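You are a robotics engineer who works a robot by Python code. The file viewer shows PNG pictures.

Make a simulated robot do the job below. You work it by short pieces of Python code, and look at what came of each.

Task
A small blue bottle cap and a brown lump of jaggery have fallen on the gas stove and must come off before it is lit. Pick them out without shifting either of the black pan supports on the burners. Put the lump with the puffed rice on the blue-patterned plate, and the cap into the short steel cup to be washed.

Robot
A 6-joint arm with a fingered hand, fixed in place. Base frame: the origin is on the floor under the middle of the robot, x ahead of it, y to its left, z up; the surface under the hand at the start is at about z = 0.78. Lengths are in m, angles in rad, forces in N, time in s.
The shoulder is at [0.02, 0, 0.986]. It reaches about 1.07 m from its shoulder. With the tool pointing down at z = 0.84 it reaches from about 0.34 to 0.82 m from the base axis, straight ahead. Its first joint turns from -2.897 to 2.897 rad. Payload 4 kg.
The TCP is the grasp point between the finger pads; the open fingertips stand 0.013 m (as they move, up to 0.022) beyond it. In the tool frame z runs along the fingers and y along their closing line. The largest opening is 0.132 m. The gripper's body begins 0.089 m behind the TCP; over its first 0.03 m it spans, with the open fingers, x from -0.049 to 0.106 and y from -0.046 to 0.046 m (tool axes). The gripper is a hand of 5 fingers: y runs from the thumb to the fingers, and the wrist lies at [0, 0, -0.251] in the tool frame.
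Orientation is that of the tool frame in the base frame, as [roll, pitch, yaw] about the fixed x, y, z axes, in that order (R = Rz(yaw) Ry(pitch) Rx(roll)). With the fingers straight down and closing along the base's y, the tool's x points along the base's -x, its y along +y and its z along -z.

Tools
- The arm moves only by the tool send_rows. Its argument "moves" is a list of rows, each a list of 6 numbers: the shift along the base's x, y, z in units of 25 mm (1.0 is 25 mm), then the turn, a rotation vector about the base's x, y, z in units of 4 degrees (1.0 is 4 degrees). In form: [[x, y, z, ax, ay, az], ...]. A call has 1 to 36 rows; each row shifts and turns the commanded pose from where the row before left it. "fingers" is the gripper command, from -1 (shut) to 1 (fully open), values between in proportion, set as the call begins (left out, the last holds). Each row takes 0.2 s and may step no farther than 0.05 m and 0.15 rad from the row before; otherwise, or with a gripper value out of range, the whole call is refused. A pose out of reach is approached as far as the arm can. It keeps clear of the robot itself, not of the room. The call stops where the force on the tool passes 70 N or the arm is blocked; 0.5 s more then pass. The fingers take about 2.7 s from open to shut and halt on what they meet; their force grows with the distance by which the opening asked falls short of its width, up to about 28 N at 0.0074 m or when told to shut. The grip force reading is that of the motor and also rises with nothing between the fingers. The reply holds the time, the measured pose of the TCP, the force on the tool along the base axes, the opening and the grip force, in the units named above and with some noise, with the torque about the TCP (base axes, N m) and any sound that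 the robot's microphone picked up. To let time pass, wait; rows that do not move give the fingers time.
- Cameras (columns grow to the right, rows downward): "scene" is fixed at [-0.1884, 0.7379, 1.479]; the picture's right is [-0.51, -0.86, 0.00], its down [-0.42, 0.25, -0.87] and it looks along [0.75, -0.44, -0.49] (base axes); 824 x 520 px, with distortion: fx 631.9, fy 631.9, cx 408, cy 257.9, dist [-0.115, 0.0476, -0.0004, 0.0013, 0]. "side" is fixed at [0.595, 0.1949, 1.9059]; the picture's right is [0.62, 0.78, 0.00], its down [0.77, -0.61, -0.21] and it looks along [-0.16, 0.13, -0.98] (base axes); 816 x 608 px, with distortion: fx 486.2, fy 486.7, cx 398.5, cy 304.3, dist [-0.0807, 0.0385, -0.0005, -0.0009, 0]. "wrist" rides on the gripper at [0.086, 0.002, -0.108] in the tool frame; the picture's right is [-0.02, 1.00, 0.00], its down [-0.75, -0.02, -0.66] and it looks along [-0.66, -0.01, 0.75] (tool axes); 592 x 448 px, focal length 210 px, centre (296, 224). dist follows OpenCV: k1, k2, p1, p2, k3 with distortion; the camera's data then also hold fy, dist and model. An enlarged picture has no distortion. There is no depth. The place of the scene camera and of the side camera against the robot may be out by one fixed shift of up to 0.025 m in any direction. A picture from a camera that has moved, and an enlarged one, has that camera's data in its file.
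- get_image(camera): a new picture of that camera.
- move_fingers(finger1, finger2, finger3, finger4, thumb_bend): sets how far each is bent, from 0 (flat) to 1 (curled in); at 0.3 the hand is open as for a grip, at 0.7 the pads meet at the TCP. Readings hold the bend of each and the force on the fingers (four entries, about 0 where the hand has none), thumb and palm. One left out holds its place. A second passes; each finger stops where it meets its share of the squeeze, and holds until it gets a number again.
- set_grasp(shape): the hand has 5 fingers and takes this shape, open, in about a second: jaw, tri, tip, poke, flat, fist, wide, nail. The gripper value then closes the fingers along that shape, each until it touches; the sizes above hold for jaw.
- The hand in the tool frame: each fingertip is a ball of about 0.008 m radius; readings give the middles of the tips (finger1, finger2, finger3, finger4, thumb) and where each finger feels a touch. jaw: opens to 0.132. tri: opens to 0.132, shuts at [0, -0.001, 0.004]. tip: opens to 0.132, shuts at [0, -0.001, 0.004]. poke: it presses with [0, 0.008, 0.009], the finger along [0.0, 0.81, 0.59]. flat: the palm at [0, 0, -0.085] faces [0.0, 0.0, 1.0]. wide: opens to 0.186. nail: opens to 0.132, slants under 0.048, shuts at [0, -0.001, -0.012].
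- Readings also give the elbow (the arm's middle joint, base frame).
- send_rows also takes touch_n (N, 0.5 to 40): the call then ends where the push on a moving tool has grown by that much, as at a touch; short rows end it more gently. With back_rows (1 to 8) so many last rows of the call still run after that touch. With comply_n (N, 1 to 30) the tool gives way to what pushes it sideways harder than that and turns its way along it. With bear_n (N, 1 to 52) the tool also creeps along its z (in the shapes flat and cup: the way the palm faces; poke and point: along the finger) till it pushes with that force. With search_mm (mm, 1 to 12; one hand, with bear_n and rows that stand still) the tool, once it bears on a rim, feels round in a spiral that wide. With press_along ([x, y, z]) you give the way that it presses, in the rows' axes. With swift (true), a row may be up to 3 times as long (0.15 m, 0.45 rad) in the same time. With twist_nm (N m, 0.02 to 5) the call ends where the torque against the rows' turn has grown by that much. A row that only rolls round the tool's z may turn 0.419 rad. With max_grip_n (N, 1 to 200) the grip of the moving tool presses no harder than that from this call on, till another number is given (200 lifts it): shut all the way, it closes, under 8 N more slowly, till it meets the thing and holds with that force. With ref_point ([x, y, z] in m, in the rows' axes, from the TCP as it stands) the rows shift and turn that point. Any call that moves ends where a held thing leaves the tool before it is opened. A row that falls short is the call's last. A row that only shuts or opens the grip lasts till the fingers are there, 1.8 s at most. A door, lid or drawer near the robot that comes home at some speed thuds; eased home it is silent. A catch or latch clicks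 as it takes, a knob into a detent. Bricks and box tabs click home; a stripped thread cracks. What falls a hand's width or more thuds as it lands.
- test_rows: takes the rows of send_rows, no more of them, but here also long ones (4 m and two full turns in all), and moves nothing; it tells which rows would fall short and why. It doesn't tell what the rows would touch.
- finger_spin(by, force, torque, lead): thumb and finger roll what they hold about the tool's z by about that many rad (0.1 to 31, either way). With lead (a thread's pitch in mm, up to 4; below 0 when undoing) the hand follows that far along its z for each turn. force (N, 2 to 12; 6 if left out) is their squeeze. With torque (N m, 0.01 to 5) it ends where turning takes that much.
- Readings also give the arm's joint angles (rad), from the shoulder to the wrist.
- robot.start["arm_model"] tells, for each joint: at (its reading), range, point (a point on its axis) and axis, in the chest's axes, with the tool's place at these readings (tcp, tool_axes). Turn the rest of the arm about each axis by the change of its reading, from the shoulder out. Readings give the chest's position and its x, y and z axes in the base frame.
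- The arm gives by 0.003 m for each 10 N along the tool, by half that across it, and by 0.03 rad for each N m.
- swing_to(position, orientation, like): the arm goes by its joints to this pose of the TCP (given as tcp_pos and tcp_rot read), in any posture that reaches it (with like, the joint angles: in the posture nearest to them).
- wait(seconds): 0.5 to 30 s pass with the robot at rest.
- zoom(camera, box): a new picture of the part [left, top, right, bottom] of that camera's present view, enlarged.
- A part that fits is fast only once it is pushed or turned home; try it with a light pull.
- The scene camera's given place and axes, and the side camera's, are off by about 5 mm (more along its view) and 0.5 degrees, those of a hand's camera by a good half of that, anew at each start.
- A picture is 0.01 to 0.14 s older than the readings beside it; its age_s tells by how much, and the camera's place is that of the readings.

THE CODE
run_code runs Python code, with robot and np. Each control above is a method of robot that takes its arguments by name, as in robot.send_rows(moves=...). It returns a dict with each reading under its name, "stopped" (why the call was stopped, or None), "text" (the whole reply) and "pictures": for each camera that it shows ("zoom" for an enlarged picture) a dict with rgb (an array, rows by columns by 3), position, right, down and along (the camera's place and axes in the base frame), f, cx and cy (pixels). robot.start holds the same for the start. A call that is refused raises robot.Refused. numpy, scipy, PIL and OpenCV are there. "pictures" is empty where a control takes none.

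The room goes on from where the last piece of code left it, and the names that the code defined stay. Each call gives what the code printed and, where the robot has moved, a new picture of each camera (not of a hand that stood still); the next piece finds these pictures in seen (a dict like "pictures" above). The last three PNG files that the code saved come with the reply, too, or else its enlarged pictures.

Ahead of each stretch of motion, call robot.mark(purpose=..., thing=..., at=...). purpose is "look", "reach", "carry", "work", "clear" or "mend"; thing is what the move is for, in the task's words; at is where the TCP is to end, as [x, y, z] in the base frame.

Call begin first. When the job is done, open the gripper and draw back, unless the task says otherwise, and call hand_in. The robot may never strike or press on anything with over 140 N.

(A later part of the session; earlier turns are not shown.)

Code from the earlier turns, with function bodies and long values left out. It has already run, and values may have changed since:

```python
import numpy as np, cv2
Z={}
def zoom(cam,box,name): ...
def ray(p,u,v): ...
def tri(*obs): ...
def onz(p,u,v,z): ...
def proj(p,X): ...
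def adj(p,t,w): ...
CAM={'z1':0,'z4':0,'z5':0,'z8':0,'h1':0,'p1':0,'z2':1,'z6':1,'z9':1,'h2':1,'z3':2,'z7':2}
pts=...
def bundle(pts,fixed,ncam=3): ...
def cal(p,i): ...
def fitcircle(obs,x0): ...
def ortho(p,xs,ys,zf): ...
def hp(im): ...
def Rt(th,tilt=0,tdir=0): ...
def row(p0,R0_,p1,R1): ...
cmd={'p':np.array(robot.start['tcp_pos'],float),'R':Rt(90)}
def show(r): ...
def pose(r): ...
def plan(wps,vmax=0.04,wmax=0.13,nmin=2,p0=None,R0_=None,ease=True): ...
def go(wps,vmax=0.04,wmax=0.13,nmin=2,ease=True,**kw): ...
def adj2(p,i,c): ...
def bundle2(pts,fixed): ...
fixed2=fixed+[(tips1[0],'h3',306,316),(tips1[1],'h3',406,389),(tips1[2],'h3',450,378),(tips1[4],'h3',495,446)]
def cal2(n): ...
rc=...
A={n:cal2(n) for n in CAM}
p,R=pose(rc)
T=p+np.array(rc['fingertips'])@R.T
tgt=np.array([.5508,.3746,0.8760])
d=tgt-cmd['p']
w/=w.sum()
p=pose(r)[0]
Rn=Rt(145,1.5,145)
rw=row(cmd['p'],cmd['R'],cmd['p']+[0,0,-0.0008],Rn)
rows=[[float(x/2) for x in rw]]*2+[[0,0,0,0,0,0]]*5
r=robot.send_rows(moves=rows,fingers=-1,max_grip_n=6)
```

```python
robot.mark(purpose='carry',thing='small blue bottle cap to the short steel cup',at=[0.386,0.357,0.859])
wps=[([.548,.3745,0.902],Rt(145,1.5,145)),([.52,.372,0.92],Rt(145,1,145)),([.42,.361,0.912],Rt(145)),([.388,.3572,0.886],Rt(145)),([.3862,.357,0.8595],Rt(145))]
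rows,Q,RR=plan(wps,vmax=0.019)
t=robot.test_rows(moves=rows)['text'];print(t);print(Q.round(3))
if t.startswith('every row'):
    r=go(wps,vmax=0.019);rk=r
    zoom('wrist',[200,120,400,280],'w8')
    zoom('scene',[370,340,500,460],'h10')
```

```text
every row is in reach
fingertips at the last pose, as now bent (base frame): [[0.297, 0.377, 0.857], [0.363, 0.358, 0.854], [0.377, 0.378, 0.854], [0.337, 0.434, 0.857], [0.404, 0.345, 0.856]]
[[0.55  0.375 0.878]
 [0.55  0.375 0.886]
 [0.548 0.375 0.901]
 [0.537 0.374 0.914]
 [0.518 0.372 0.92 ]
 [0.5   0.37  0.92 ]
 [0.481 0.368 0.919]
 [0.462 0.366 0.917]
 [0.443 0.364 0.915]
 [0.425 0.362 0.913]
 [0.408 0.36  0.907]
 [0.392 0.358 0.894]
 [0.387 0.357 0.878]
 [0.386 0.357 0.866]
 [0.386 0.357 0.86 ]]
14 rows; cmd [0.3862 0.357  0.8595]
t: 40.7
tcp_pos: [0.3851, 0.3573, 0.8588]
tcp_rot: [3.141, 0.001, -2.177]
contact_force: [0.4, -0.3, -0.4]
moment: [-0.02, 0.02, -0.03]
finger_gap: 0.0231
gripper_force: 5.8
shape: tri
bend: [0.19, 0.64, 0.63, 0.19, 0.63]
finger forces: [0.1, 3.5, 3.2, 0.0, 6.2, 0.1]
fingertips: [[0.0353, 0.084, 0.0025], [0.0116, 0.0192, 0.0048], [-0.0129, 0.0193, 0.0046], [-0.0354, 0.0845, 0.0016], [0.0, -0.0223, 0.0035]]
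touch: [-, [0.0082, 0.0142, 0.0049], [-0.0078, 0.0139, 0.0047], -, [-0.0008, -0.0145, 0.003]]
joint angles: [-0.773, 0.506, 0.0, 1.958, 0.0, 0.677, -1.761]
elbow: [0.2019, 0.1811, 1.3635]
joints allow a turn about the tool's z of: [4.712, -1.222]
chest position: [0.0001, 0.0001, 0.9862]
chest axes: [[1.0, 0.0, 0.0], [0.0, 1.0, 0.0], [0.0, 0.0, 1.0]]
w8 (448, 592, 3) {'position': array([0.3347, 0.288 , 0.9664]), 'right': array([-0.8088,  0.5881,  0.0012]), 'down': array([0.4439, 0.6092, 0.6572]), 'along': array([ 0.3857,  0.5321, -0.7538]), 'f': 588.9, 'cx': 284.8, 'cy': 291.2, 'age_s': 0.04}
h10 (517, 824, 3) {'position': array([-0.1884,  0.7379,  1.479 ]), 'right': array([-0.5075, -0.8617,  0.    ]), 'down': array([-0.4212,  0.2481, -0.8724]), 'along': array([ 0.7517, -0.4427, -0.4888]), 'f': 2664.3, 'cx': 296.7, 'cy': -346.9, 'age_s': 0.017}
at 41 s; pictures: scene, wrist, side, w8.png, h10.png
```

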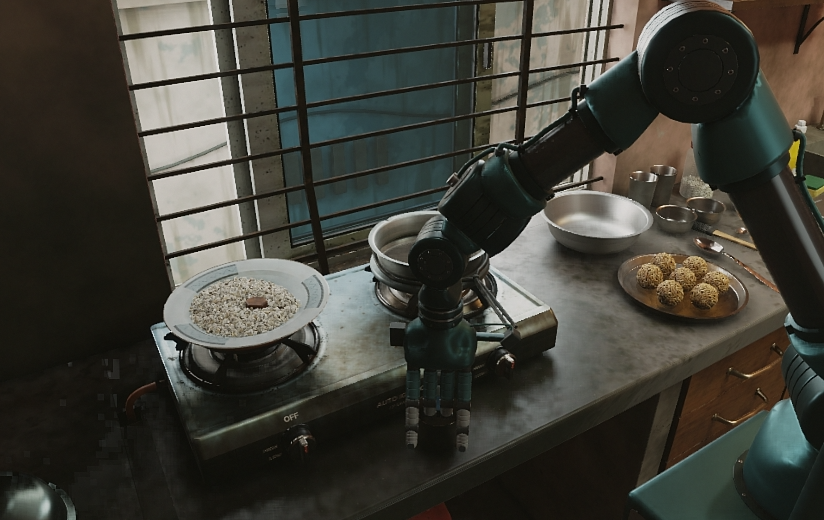

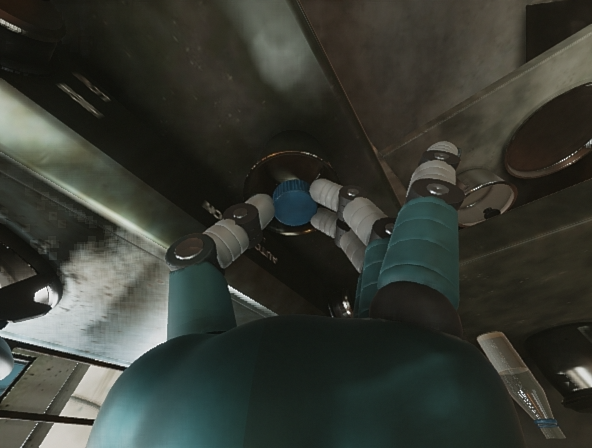

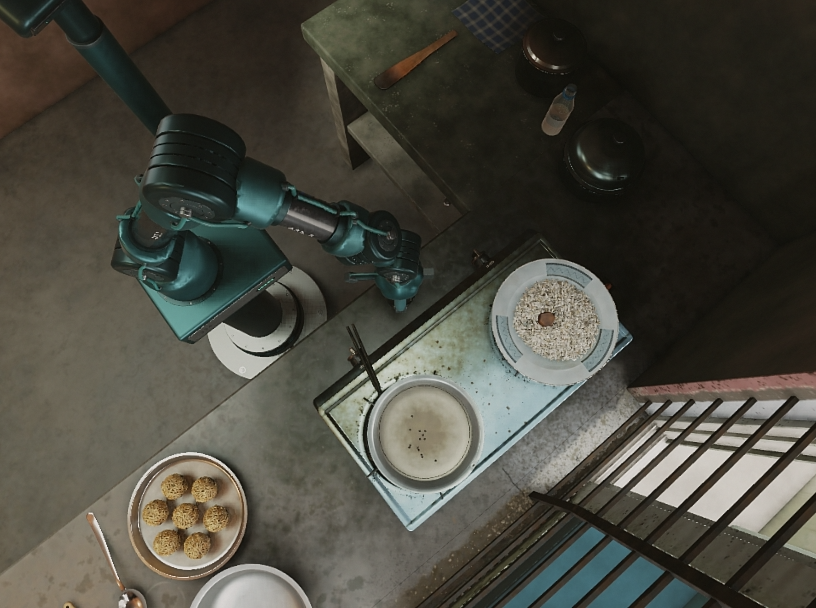

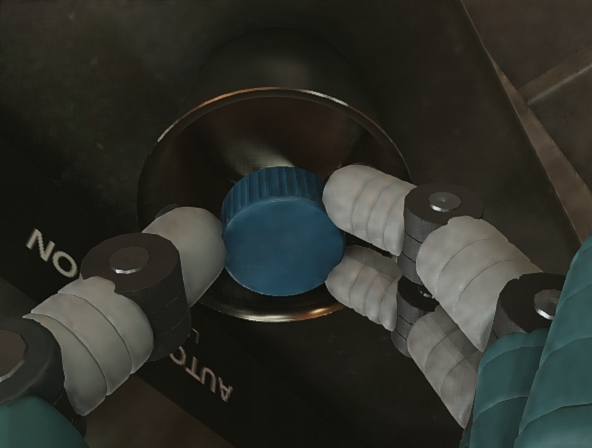

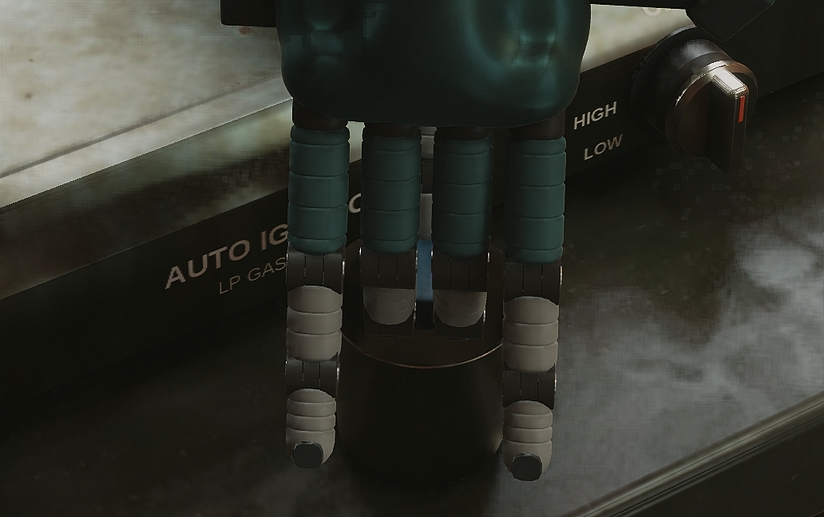

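```python
robot.mark(purpose='clear',thing='small blue bottle cap',at=[0.325,0.365,1.05])
r=robot.send_rows(moves=[[0,0,0,0,0,0]]*2,fingers=-0.45);show(r)
if max(r['finger forces'])<0.6:
    wps=[([.385,.357,0.91],Rt(145)),([.325,.365,1.05],Rt(145))]
    r=go(wps,vmax=0.028,fingers=1)
    zoom('side',[360,250,450,330],'e1')
    zoom('side',[470,240,640,400],'e2')
    zoom('scene',[140,200,570,470],'e3')
```

```text
t: 42.5
tcp_pos: [0.3852, 0.3574, 0.8591]
tcp_rot: [3.141, 0.001, -2.177]
contact_force: [0.2, -0.3, -0.4]
mean force: [0.14, 0.16, 0.22]
moment: [0.02, -0.06, -0.02]
finger_gap: 0.0348
gripper_force: 0.2
shape: tri
bend: [0.02, 0.59, 0.59, 0.02, 0.6]
finger forces: [0.1, 0.0, 0.1, 0.1, 0.0, 0.0]
fingertips: [[0.0354, 0.1013, -0.0107], [0.0121, 0.0261, 0.0057], [-0.0119, 0.0261, 0.0046], [-0.0348, 0.1027, -0.0116], [0.0001, -0.0284, 0.0028]]
joint angles: [-0.773, 0.506, 0.0, 1.958, 0.0, 0.677, -1.761]
elbow: [0.2019, 0.1811, 1.3635]
joints allow a turn about the tool's z of: [4.712, -1.222]
chest position: [0.0001, 0.0001, 0.9862]
chest axes: [[1.0, 0.0, 0.0], [0.0, 1.0, 0.0], [0.0, 0.0, 1.0]]
10 rows; cmd [0.325 0.365 1.05 ]
t: 45.0
tcp_pos: [0.3236, 0.3645, 1.0499]
tcp_rot: [3.141, 0.003, -2.177]
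contact_force: [0.2, -0.2, 0.2]
moment: [-0.02, 0.02, -0.03]
finger_gap: 0.1309
gripper_force: 0.1
shape: tri
bend: [0.02, 0.3, 0.3, 0.01, 0.31]
finger forces: [0.0, 0.0, 0.1, 0.0, 0.1, 0.1]
fingertips: [[0.0354, 0.1013, -0.0107], [0.0112, 0.0744, 0.0064], [-0.0118, 0.0744, 0.0047], [-0.0348, 0.1027, -0.0116], [-0.0004, -0.0753, 0.0034]]
joint angles: [-0.876, 0.213, 0.0, 1.81, 0.0, 1.117, -1.658]
elbow: [0.1064, 0.104, 1.4179]
joints allow a turn about the tool's z of: [4.538, -1.222]
chest position: [0.0001, 0.0001, 0.9862]
chest axes: [[1.0, 0.0, 0.0], [0.0, 1.0, 0.0], [0.0, 0.0, 1.0]]
e1 (606, 816, 3) {'position': array([0.595 , 0.1949, 1.9059]), 'right': array([0.621 , 0.7838, 0.    ]), 'down': array([ 0.7665, -0.6073, -0.2089]), 'along': array([-0.1637,  0.1297, -0.9779]), 'f': 3680.6, 'cx': 358.3, 'cy': 411.2, 'age_s': 0.025}
e2 (606, 816, 3) {'position': array([0.595 , 0.1949, 1.9059]), 'right': array([0.621 , 0.7838, 0.    ]), 'down': array([ 0.7665, -0.6073, -0.2089]), 'along': array([-0.1637,  0.1297, -0.9779]), 'f': 1803.6, 'cx': -183.1, 'cy': 242.7, 'age_s': 0.025}
e3 (517, 824, 3) {'position': array([-0.1884,  0.7379,  1.479 ]), 'right': array([-0.5075, -0.8617,  0.    ]), 'down': array([-0.4212,  0.2481, -0.8724]), 'along': array([ 0.7517, -0.4427, -0.4888]), 'f': 1173.9, 'cx': 516.3, 'cy': 109.8, 'age_s': 0.034}
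at 45 s; pictures: scene, wrist, side, e1.png, e2.png, e3.png
```

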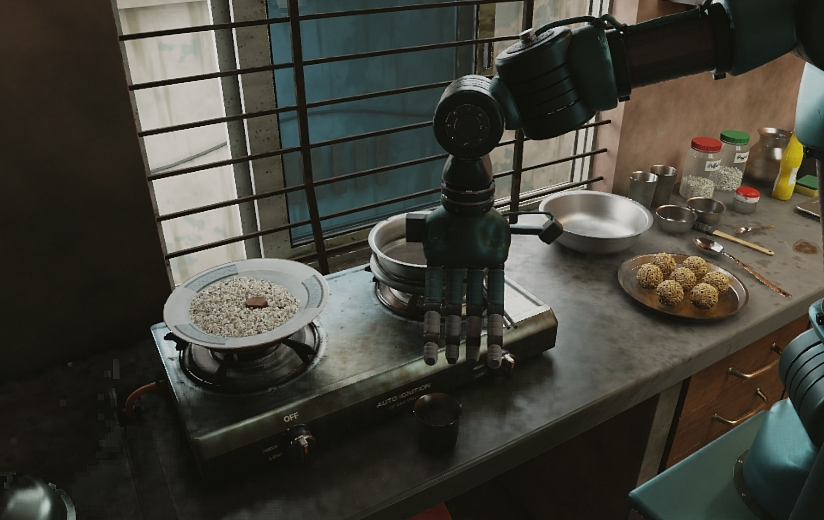

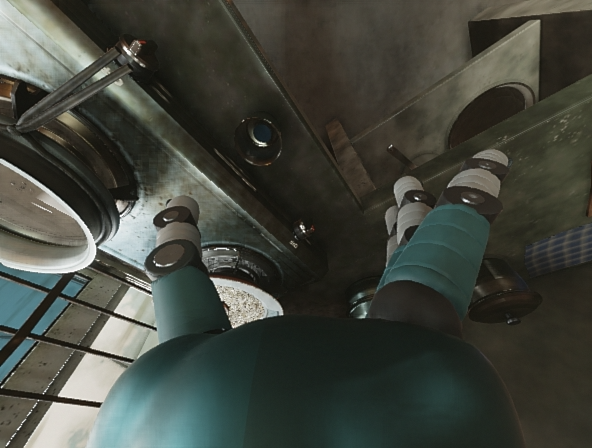

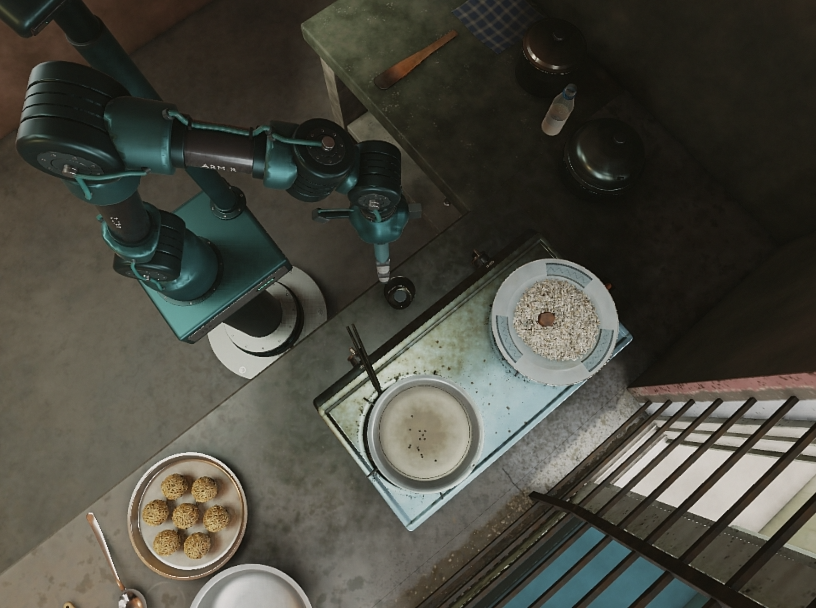

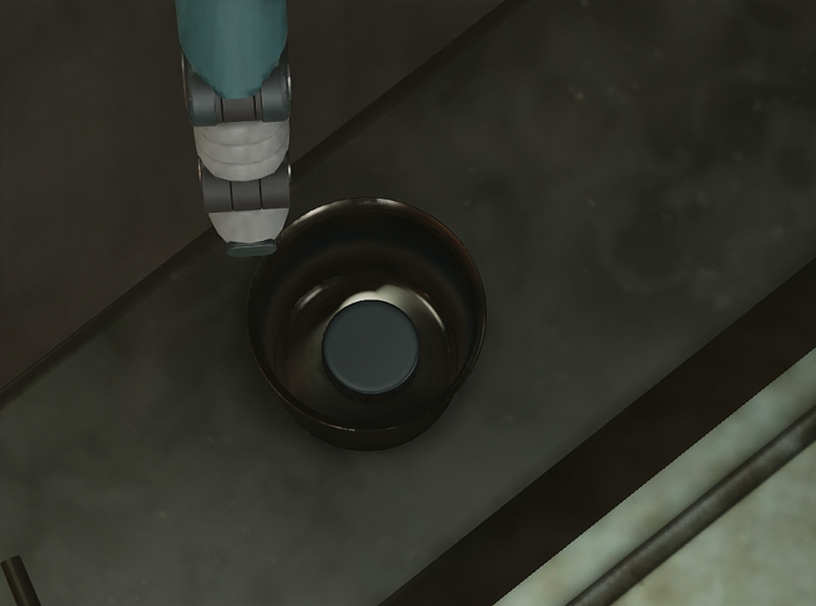

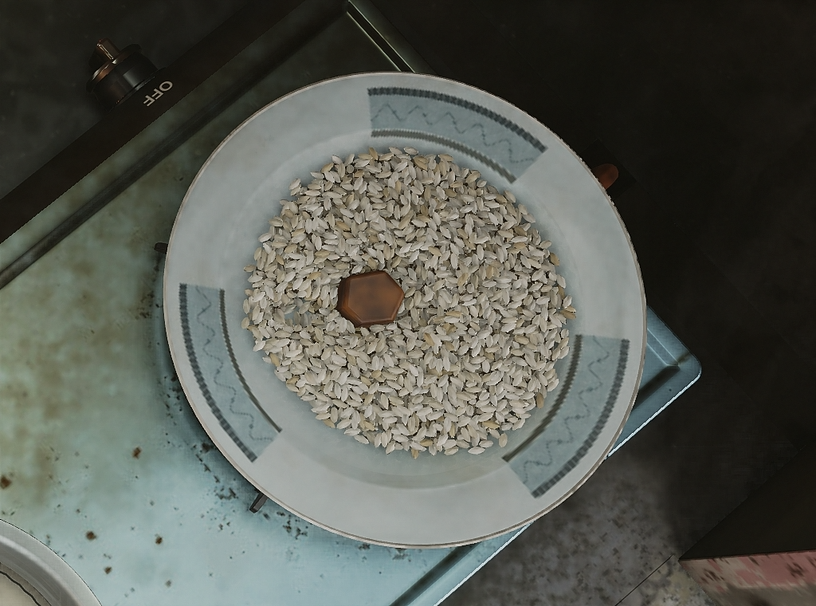

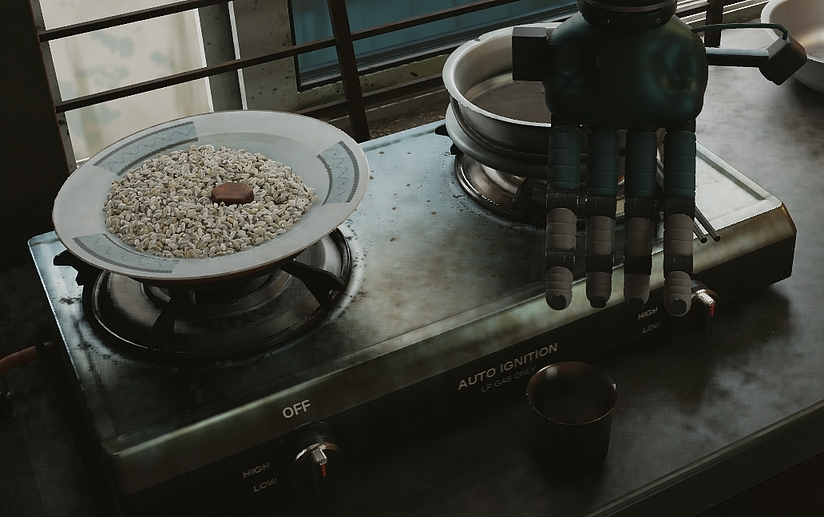

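```python
zoom('side',[350,350,510,510],'e4')
def shift(a,b,u,v,h=14,s=6):
    g=lambda n:Z[n]['rgb'].astype(np.float32).mean(2)
    m=cv2.matchTemplate(g(b)[v-h-s:v+h+s,u-h-s:u+h+s],g(a)[v-h:v+h,u-h:u+h],cv2.TM_CCOEFF_NORMED)
    j,i=np.unravel_index(m.argmax(),m.shape);return int(i-s),int(j-s),round(float(m.max()),3)
print('pot support',[shift('p2','e4',*q) for q in[(424,82),(162,181),(172,474),(452,555)]])
print('plate support',[shift('z9','e2',*q) for q in[(257,505),(160,247)]],'plate',shift('z9','e2',372,95),'cup',shift('z6','e1',470,365))
```

```text
e4 (606, 816, 3) {'position': array([0.595 , 0.1949, 1.9059]), 'right': array([0.621 , 0.7838, 0.    ]), 'down': array([ 0.7665, -0.6073, -0.2089]), 'along': array([-0.1637,  0.1297, -0.9779]), 'f': 1799.9, 'cx': 288.4, 'cy': -169.3, 'age_s': 0.025}
pot support [(0, 0, 0.999), (0, 0, 1.0), (0, 0, 1.0), (0, 0, 0.999)]
plate support [(0, 0, 0.997), (0, 0, 0.994)] plate (0, 0, 0.996) cup (0, 0, 0.986)
at 45 s; pictures: e4.png
```

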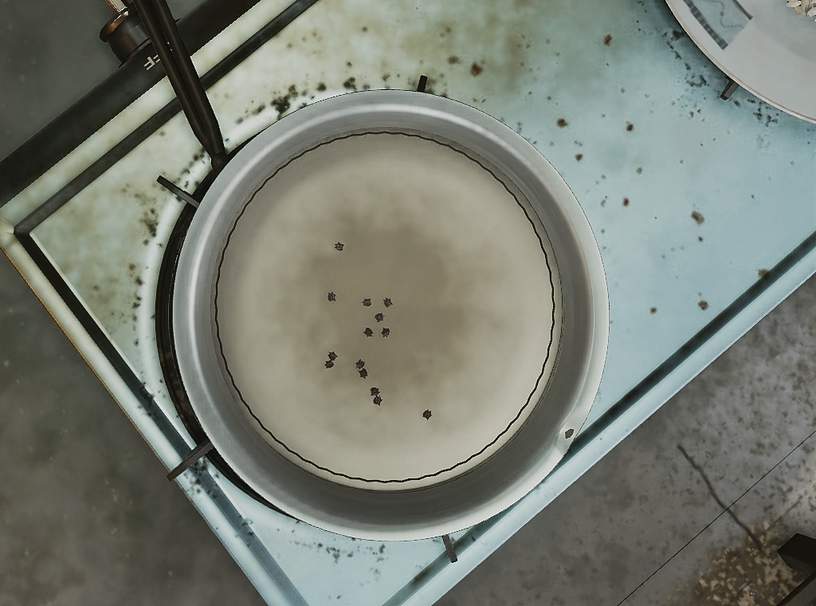

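Request:
hand_in()

```text
Handed in.
```

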